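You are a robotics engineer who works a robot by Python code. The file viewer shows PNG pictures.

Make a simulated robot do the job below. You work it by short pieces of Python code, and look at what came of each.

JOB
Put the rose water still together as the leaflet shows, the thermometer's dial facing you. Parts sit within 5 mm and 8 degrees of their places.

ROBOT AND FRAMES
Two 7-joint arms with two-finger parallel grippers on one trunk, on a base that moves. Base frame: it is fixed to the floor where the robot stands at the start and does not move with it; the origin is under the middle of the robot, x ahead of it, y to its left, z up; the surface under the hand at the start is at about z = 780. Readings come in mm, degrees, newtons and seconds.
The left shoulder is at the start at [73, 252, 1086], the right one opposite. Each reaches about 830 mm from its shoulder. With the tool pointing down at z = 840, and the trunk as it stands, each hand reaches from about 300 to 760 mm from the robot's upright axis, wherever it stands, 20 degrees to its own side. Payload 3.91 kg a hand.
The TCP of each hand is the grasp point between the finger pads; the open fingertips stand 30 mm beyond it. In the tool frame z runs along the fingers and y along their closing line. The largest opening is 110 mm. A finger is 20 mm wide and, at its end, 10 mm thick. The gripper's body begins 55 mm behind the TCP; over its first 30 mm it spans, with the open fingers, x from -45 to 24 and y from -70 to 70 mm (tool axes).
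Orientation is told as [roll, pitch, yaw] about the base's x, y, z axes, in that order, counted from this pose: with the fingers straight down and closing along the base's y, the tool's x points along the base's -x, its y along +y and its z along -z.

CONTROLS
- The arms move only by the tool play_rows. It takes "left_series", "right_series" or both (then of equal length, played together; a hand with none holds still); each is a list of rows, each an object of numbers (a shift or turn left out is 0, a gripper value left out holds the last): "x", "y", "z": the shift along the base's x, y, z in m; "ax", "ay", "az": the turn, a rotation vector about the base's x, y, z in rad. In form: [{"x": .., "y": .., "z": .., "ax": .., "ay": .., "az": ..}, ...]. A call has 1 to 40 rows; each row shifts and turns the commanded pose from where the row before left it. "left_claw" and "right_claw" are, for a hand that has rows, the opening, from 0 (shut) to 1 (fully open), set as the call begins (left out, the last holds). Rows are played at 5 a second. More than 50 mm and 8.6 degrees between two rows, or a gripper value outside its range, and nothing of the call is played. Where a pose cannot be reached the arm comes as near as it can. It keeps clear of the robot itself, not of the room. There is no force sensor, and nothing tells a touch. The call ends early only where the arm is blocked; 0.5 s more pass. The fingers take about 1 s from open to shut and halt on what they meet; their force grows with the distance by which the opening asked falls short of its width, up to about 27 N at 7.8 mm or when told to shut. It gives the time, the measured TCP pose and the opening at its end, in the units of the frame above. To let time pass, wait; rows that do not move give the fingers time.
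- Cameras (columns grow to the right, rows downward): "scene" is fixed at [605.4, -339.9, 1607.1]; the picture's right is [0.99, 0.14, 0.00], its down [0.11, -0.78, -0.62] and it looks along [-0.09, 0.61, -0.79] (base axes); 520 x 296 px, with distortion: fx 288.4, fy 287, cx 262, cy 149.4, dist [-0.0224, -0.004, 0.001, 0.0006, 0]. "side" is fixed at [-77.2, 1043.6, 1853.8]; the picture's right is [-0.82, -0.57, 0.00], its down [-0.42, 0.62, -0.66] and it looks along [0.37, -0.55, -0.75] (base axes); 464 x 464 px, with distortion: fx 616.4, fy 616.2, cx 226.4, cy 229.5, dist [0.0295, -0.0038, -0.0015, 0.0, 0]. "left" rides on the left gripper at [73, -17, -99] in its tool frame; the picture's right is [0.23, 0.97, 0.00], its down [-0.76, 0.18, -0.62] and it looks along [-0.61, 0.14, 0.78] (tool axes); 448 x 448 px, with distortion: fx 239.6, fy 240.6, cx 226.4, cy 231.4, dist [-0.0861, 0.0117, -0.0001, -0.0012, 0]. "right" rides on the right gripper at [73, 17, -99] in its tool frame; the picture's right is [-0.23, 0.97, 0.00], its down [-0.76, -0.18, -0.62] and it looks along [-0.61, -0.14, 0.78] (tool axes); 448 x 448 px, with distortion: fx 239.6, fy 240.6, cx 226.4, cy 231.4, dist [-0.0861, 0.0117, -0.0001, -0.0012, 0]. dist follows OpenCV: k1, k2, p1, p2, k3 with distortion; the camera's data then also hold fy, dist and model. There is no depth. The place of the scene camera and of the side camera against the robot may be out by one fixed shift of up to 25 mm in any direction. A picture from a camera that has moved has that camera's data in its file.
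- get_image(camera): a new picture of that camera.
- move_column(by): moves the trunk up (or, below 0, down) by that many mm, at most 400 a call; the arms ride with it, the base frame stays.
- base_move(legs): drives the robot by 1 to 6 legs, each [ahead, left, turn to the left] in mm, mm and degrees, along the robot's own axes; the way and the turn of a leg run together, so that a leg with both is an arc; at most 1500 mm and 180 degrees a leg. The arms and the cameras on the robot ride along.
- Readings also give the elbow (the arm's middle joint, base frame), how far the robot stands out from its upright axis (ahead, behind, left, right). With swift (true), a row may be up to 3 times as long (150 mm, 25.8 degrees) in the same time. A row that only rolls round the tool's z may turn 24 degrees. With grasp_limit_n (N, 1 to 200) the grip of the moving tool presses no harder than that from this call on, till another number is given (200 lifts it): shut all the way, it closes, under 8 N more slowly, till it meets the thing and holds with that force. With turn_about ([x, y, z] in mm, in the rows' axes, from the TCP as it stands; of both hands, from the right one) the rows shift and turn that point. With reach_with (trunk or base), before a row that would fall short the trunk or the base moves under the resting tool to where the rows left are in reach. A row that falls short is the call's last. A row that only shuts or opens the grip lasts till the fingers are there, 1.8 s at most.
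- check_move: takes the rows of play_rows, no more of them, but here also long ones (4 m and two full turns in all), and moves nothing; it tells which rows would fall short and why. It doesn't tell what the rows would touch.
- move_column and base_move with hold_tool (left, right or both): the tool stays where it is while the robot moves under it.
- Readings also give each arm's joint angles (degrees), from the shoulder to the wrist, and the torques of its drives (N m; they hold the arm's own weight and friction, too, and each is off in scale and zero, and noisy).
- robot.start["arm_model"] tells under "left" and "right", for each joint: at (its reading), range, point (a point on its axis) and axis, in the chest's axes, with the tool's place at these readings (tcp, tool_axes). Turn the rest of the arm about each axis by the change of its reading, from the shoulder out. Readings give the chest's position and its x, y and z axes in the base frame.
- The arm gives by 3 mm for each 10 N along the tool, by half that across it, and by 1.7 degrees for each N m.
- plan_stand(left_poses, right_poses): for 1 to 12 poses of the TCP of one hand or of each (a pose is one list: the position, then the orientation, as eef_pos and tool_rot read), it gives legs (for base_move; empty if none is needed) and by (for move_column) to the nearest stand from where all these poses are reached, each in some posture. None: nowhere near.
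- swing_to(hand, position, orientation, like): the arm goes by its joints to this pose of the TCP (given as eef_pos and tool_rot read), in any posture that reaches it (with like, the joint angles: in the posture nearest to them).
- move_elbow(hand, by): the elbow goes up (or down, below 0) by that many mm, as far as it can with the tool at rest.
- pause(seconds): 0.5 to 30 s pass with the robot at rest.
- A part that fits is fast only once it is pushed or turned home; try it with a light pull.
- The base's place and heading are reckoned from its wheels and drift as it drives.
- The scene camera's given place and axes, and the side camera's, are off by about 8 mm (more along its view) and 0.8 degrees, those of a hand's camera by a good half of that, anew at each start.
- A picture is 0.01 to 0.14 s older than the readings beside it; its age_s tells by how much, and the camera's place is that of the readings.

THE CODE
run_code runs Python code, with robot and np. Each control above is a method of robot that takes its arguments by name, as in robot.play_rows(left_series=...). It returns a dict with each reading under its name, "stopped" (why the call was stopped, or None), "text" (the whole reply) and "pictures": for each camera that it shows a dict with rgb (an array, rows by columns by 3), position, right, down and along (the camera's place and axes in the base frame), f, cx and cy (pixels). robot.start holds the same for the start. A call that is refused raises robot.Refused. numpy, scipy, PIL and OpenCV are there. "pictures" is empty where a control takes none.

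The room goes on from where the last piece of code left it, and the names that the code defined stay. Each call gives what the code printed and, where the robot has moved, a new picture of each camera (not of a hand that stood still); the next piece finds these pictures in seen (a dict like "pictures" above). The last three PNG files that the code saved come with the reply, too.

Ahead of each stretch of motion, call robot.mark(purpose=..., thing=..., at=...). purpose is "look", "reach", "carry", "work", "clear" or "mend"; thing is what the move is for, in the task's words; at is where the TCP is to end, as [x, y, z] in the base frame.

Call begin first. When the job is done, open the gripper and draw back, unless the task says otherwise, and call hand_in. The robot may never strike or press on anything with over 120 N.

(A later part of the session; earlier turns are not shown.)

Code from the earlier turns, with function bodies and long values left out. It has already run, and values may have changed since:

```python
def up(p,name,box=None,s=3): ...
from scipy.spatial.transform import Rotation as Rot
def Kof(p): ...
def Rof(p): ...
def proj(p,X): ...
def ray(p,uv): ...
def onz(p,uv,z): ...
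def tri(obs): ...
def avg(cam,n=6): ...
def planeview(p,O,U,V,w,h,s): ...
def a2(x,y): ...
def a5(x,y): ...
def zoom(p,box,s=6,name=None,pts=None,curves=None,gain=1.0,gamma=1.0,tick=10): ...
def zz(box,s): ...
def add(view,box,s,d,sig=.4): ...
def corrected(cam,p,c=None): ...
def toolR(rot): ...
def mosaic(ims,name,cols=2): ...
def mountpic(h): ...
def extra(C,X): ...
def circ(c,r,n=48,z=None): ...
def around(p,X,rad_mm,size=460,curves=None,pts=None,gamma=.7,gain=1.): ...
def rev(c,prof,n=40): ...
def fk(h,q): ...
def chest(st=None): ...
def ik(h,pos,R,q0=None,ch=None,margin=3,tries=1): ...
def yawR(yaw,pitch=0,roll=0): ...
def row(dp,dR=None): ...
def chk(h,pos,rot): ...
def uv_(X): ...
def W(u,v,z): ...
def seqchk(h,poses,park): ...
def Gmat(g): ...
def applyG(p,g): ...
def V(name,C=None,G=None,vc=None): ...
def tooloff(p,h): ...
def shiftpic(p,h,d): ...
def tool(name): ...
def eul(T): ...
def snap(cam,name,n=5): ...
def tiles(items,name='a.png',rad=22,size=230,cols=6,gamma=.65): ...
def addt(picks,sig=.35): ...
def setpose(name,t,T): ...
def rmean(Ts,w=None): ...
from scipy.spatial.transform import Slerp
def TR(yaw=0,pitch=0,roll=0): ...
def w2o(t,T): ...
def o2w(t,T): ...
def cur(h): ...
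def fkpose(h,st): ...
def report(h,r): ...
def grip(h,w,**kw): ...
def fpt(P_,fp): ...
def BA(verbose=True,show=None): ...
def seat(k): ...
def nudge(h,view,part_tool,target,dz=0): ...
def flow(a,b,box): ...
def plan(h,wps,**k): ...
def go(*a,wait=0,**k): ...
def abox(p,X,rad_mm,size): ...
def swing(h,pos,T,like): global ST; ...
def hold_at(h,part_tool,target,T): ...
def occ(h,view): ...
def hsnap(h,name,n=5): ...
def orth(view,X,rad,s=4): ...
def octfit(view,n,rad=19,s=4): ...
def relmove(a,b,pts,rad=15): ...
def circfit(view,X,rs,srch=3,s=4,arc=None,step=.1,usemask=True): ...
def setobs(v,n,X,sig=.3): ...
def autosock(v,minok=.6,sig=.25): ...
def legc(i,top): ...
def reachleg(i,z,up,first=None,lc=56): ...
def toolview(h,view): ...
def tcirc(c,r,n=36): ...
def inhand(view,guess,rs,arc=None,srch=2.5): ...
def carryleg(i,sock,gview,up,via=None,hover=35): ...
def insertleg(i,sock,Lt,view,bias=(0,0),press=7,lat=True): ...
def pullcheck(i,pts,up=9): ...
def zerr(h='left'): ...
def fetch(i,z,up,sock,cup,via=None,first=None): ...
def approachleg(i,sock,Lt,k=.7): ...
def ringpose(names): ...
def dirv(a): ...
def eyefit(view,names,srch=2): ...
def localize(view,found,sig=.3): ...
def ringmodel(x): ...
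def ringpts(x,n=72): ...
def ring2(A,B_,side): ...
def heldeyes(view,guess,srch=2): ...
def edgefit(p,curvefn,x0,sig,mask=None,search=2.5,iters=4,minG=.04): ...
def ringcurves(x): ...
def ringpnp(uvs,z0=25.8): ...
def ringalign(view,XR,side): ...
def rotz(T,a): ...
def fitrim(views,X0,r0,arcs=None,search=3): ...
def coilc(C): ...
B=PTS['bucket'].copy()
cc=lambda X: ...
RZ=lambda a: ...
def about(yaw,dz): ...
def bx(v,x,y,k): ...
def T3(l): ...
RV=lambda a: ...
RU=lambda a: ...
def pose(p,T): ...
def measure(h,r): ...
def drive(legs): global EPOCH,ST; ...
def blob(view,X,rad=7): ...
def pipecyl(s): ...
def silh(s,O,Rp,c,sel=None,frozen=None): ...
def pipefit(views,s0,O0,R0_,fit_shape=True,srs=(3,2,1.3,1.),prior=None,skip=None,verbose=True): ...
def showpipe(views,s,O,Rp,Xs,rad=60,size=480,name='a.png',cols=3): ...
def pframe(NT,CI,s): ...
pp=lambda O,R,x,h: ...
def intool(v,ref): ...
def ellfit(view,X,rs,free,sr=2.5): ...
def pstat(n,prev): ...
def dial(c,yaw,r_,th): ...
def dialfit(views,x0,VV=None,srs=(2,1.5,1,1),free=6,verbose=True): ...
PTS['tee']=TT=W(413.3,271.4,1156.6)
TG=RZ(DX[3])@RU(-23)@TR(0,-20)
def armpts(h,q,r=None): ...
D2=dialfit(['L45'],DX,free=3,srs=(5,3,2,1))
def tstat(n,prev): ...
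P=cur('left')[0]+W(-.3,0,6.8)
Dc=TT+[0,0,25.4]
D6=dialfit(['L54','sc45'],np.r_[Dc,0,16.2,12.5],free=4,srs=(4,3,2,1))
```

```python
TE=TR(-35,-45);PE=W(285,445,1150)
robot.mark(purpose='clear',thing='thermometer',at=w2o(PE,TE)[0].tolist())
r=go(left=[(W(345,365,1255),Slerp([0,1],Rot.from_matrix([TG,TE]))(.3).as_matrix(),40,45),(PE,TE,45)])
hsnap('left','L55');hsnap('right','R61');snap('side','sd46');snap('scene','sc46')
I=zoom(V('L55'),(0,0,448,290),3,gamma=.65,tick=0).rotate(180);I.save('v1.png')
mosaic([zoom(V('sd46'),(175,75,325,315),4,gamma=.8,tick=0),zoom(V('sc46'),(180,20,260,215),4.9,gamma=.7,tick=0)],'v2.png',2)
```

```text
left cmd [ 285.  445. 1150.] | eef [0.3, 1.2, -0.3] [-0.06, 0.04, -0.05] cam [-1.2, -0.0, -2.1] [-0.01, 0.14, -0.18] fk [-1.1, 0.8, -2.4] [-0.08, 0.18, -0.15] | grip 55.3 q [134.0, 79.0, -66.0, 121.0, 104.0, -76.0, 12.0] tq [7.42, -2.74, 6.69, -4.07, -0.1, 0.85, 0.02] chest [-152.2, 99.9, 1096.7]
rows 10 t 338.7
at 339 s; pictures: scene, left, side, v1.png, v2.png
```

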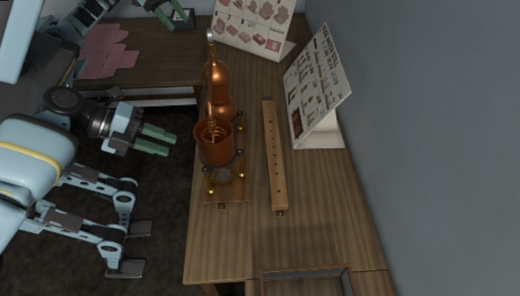

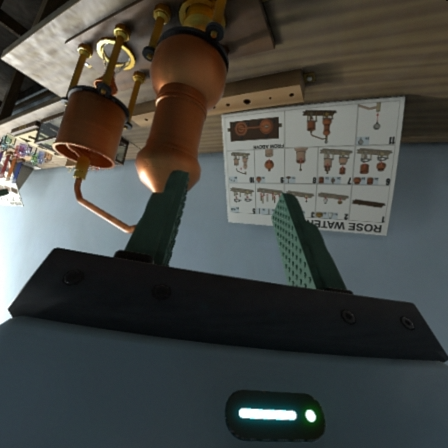

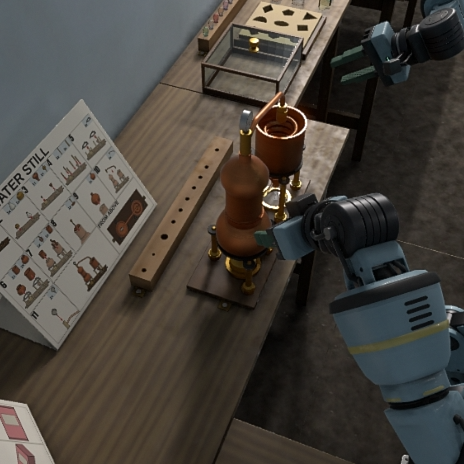

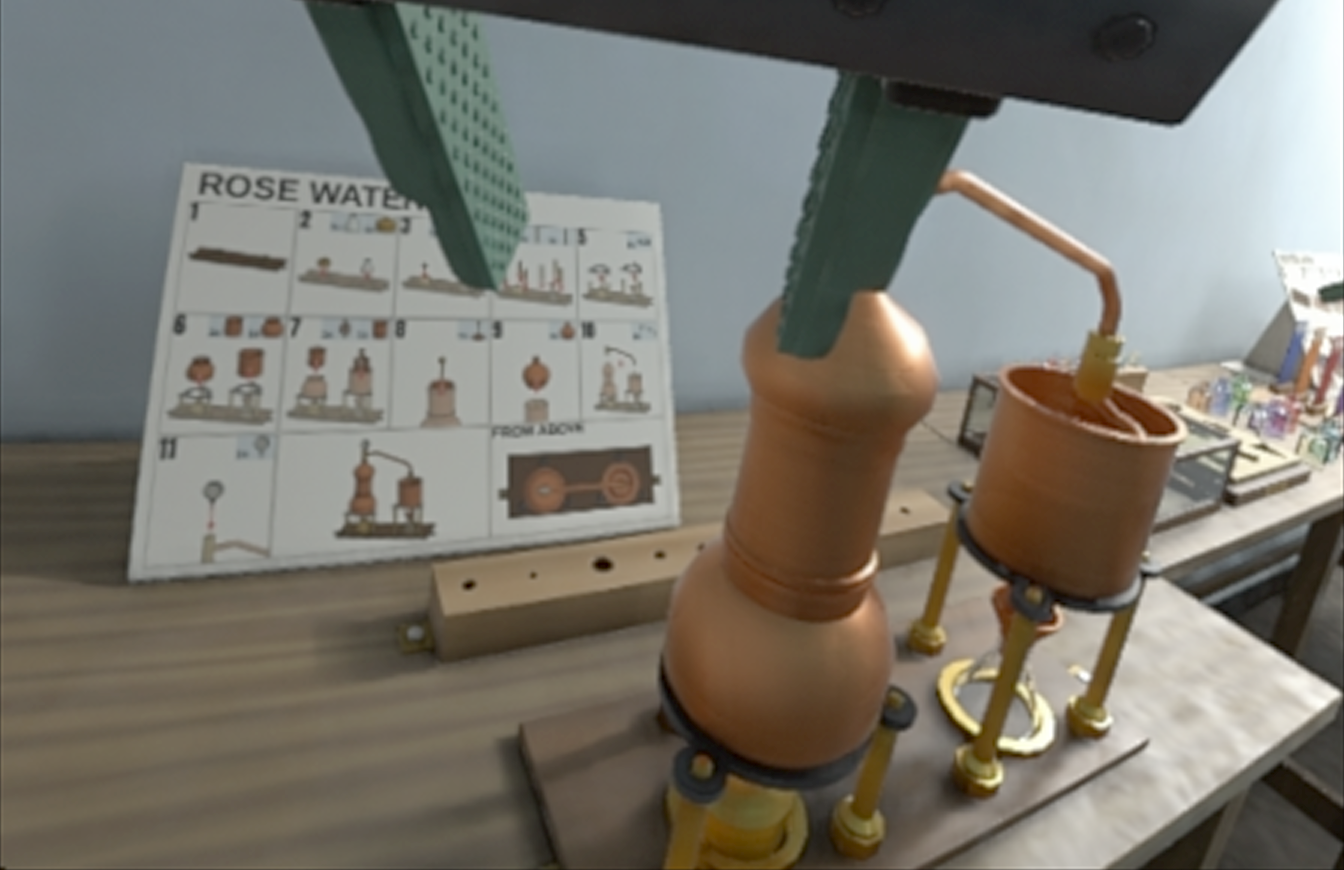

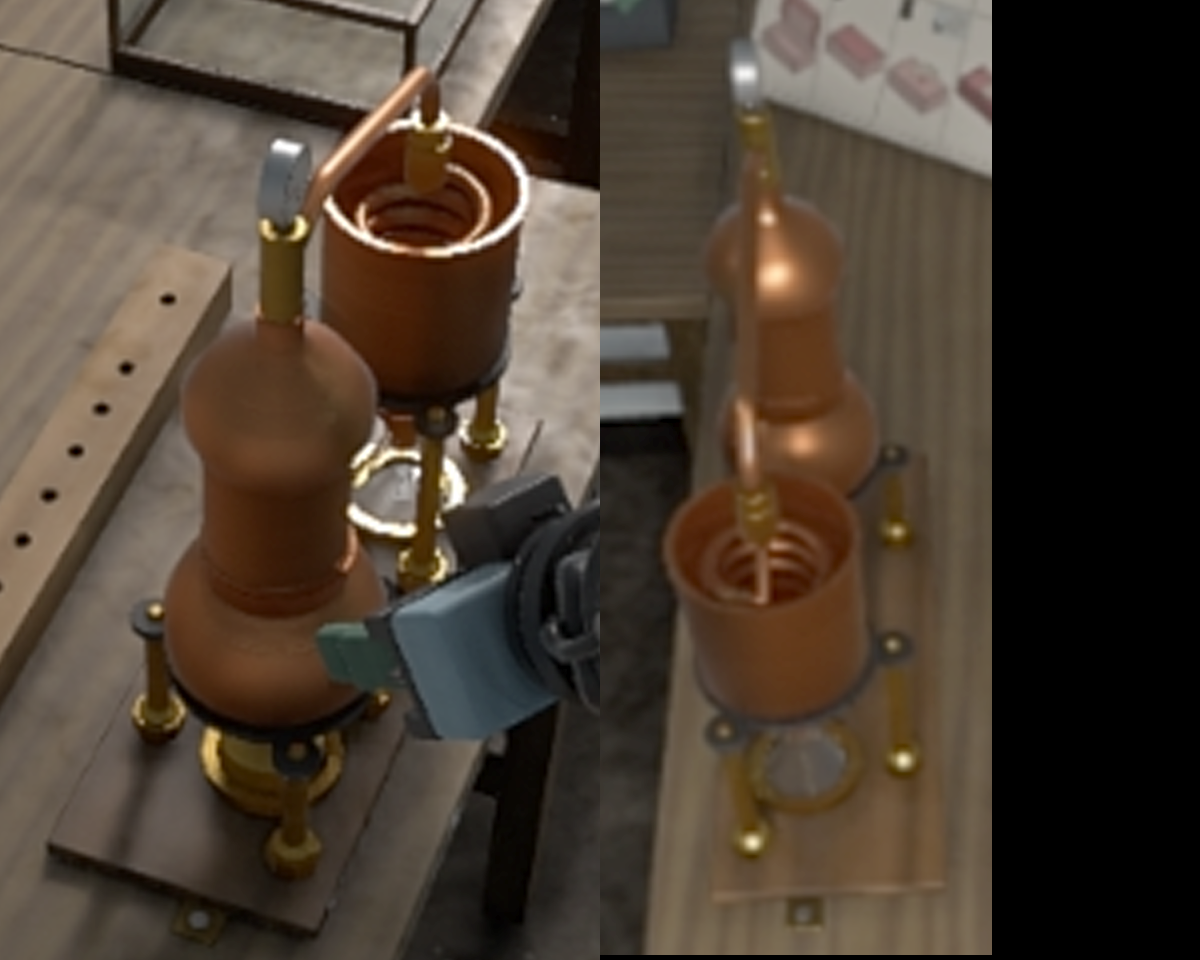

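```python
Bf,rr=fitrim(['sd46','sc46','L55','L54'],B,[53,49.3],search=1.3)
print('moved since before the coil:',flow('sd12','sd46',(256,140,305,178)),flow('sd32','sd46',(225,185,262,230)),flow('sd12','sd46',(258,180,280,208)),flow('sc12','sc46',(195,140,215,165)))
print(uv_(seat('R')),uv_(seat('L')))
CIf=W(411.6,61,1052.5)
ims=[around(V('L55'),CIf,40,450,gamma=.6).rotate(180),around(V('L54'),CIf,45,450,gamma=.6).rotate(180),around(V('sd46'),CIf,40,450),
     around(V('L55'),W(413,271,995),75,450,gamma=.6).rotate(180),around(V('L55'),W(412,62,860),75,450,gamma=.6).rotate(180),around(V('R61'),W(412,62,880),110,450,gamma=.6)]
mosaic(ims,'w1.png',3)
mosaic([zoom(V('sc0'),(160,0,420,296),2.6,gamma=.7,tick=0),zoom(V('sc46'),(160,0,420,296),2.6,gamma=.7,tick=0)],'w2.png',2)
mosaic([zoom(V('sd0'),(0,0,400,464),1.7,gamma=.8,tick=0),zoom(V('sd46'),(0,0,400,464),1.7,gamma=.8,tick=0)],'w3.png',2)
```

```text
rim [ 412.2   64.4 1020.1] [51.  50.1] n 281 med 0.34
moved since before the coil: [0.3, -0.2, 0.79] [0.12, 6.67, 0.54] [0.55, 0.05, 0.5] [-0.05, 2.19, 0.67]
[412.3  62.  801.1] [412.2 271.9 801. ]
at 339 s; pictures: w1.png, w2.png, w3.png
```

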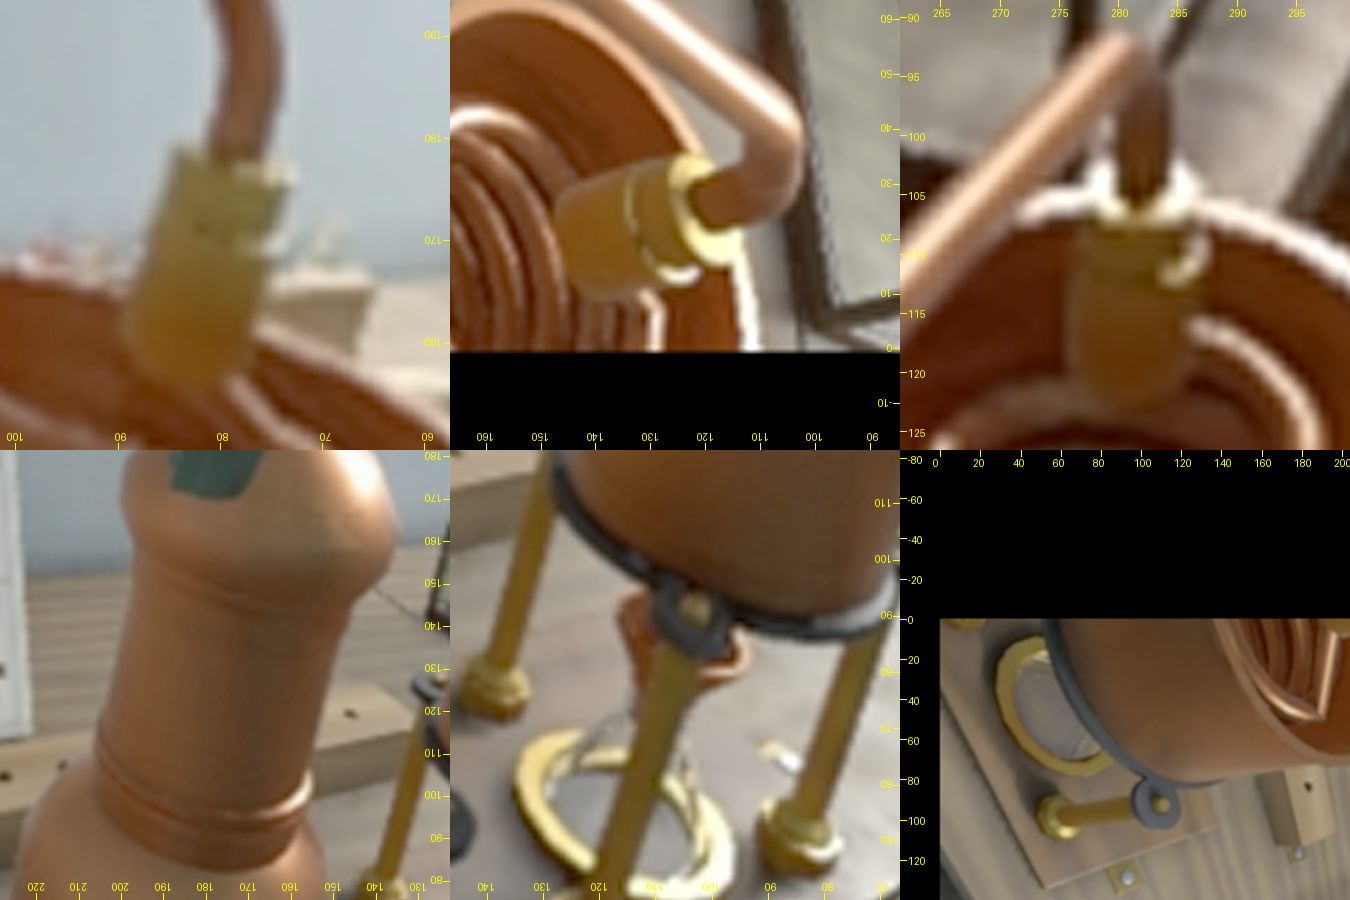

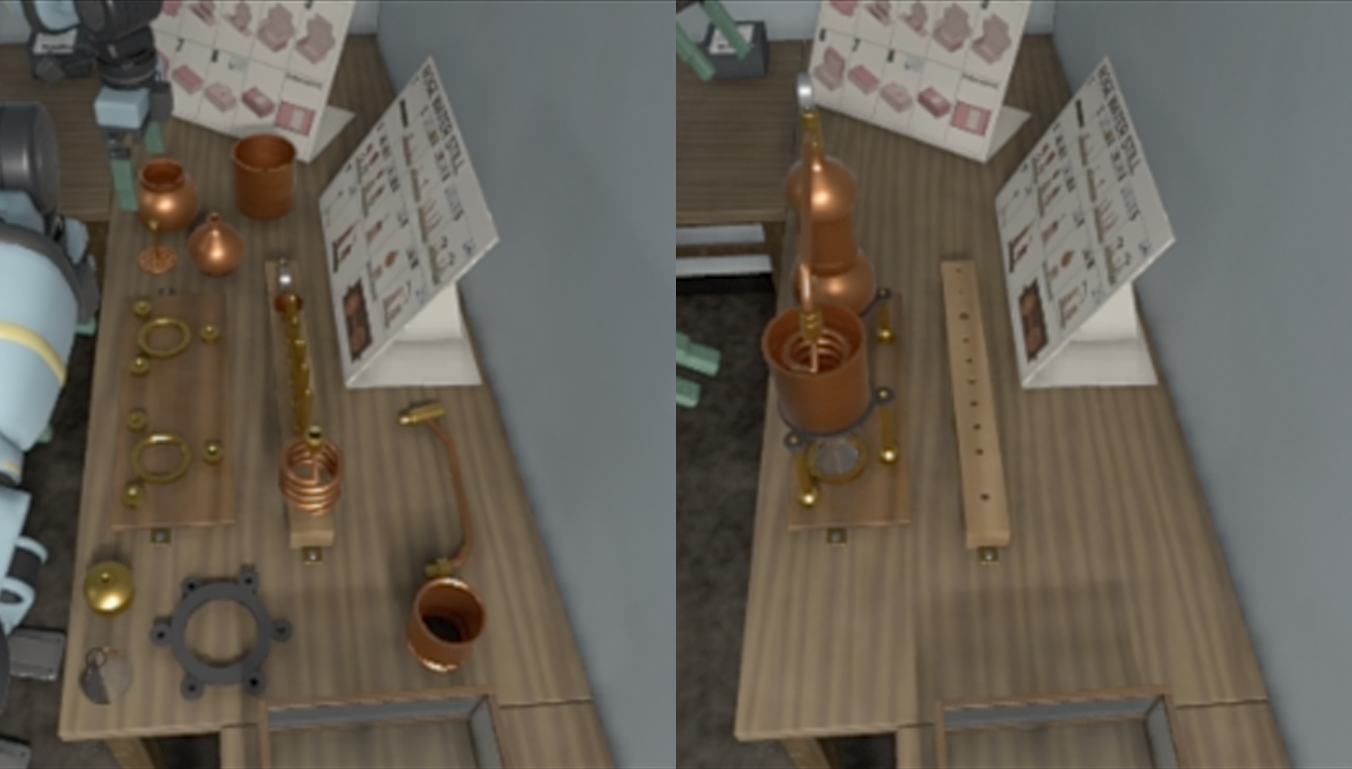

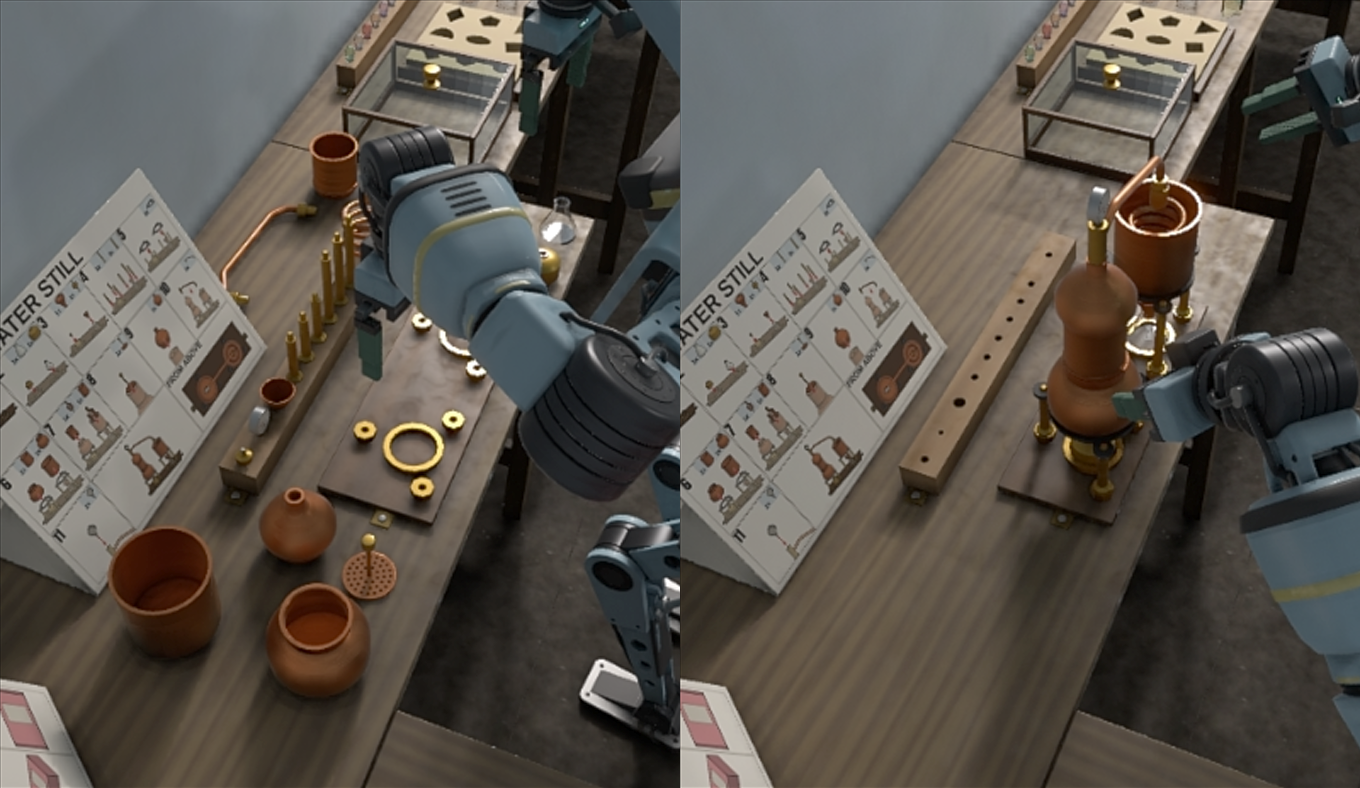

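```python
for v in ['sd12','sd32','sd46','sc46','L54']: print(v,uv_(circfit(v,B,[(49.3,1),(53.3,0)],srch=4)[0]))
print(dialfit(['sd46','sc46','L54'],D6,free=4,srs=(1.5,1,1))[3])
SL=seat('L');SR=seat('R')
csL=[circ(np.r_[SL[:2],959.7],37.3),circ(np.r_[SL[:2],1028.2],36.5),circ(np.r_[SL[:2],1053],45),circ(np.r_[SL[:2],1111.6],10.7),circ(np.r_[SL[:2],1156.6],10)]
csR=[circ(np.r_[SR[:2],1020.2],53.3),circ(np.r_[SR[:2],1052.5],10.8),circ(np.r_[SR[:2],1064.7],10)]
mosaic([around(V('sd46'),W(412,272,1060),130,700,curves=csL),around(V('sd46'),W(412,62,1000),90,700,curves=csR)],'x1.png',2)
```

```text
sd12 [ 412.    62.7 1020.2]
sd32 [ 411.    62.4 1020.2]
sd46 [ 410.    62.3 1020.2]
sc46 [ 411.3   62.1 1020.2]
L54 [ 412.    60.4 1020.2]
[ 412.8  269.5 1180.9] [ 1.7 16.2 12.5] 230 0.2
1.7272309306709048
at 339 s; pictures: x1.png
```

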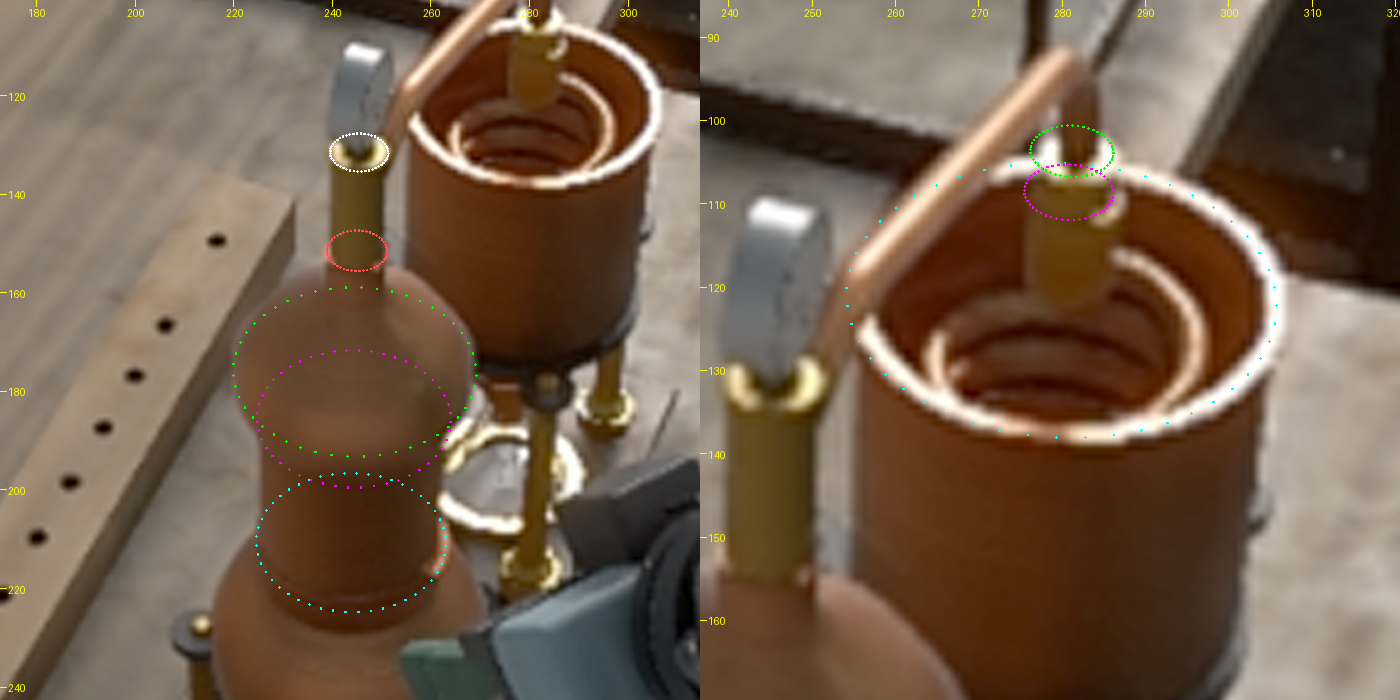

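Request:
hand_in()

```text
Handed in.
```

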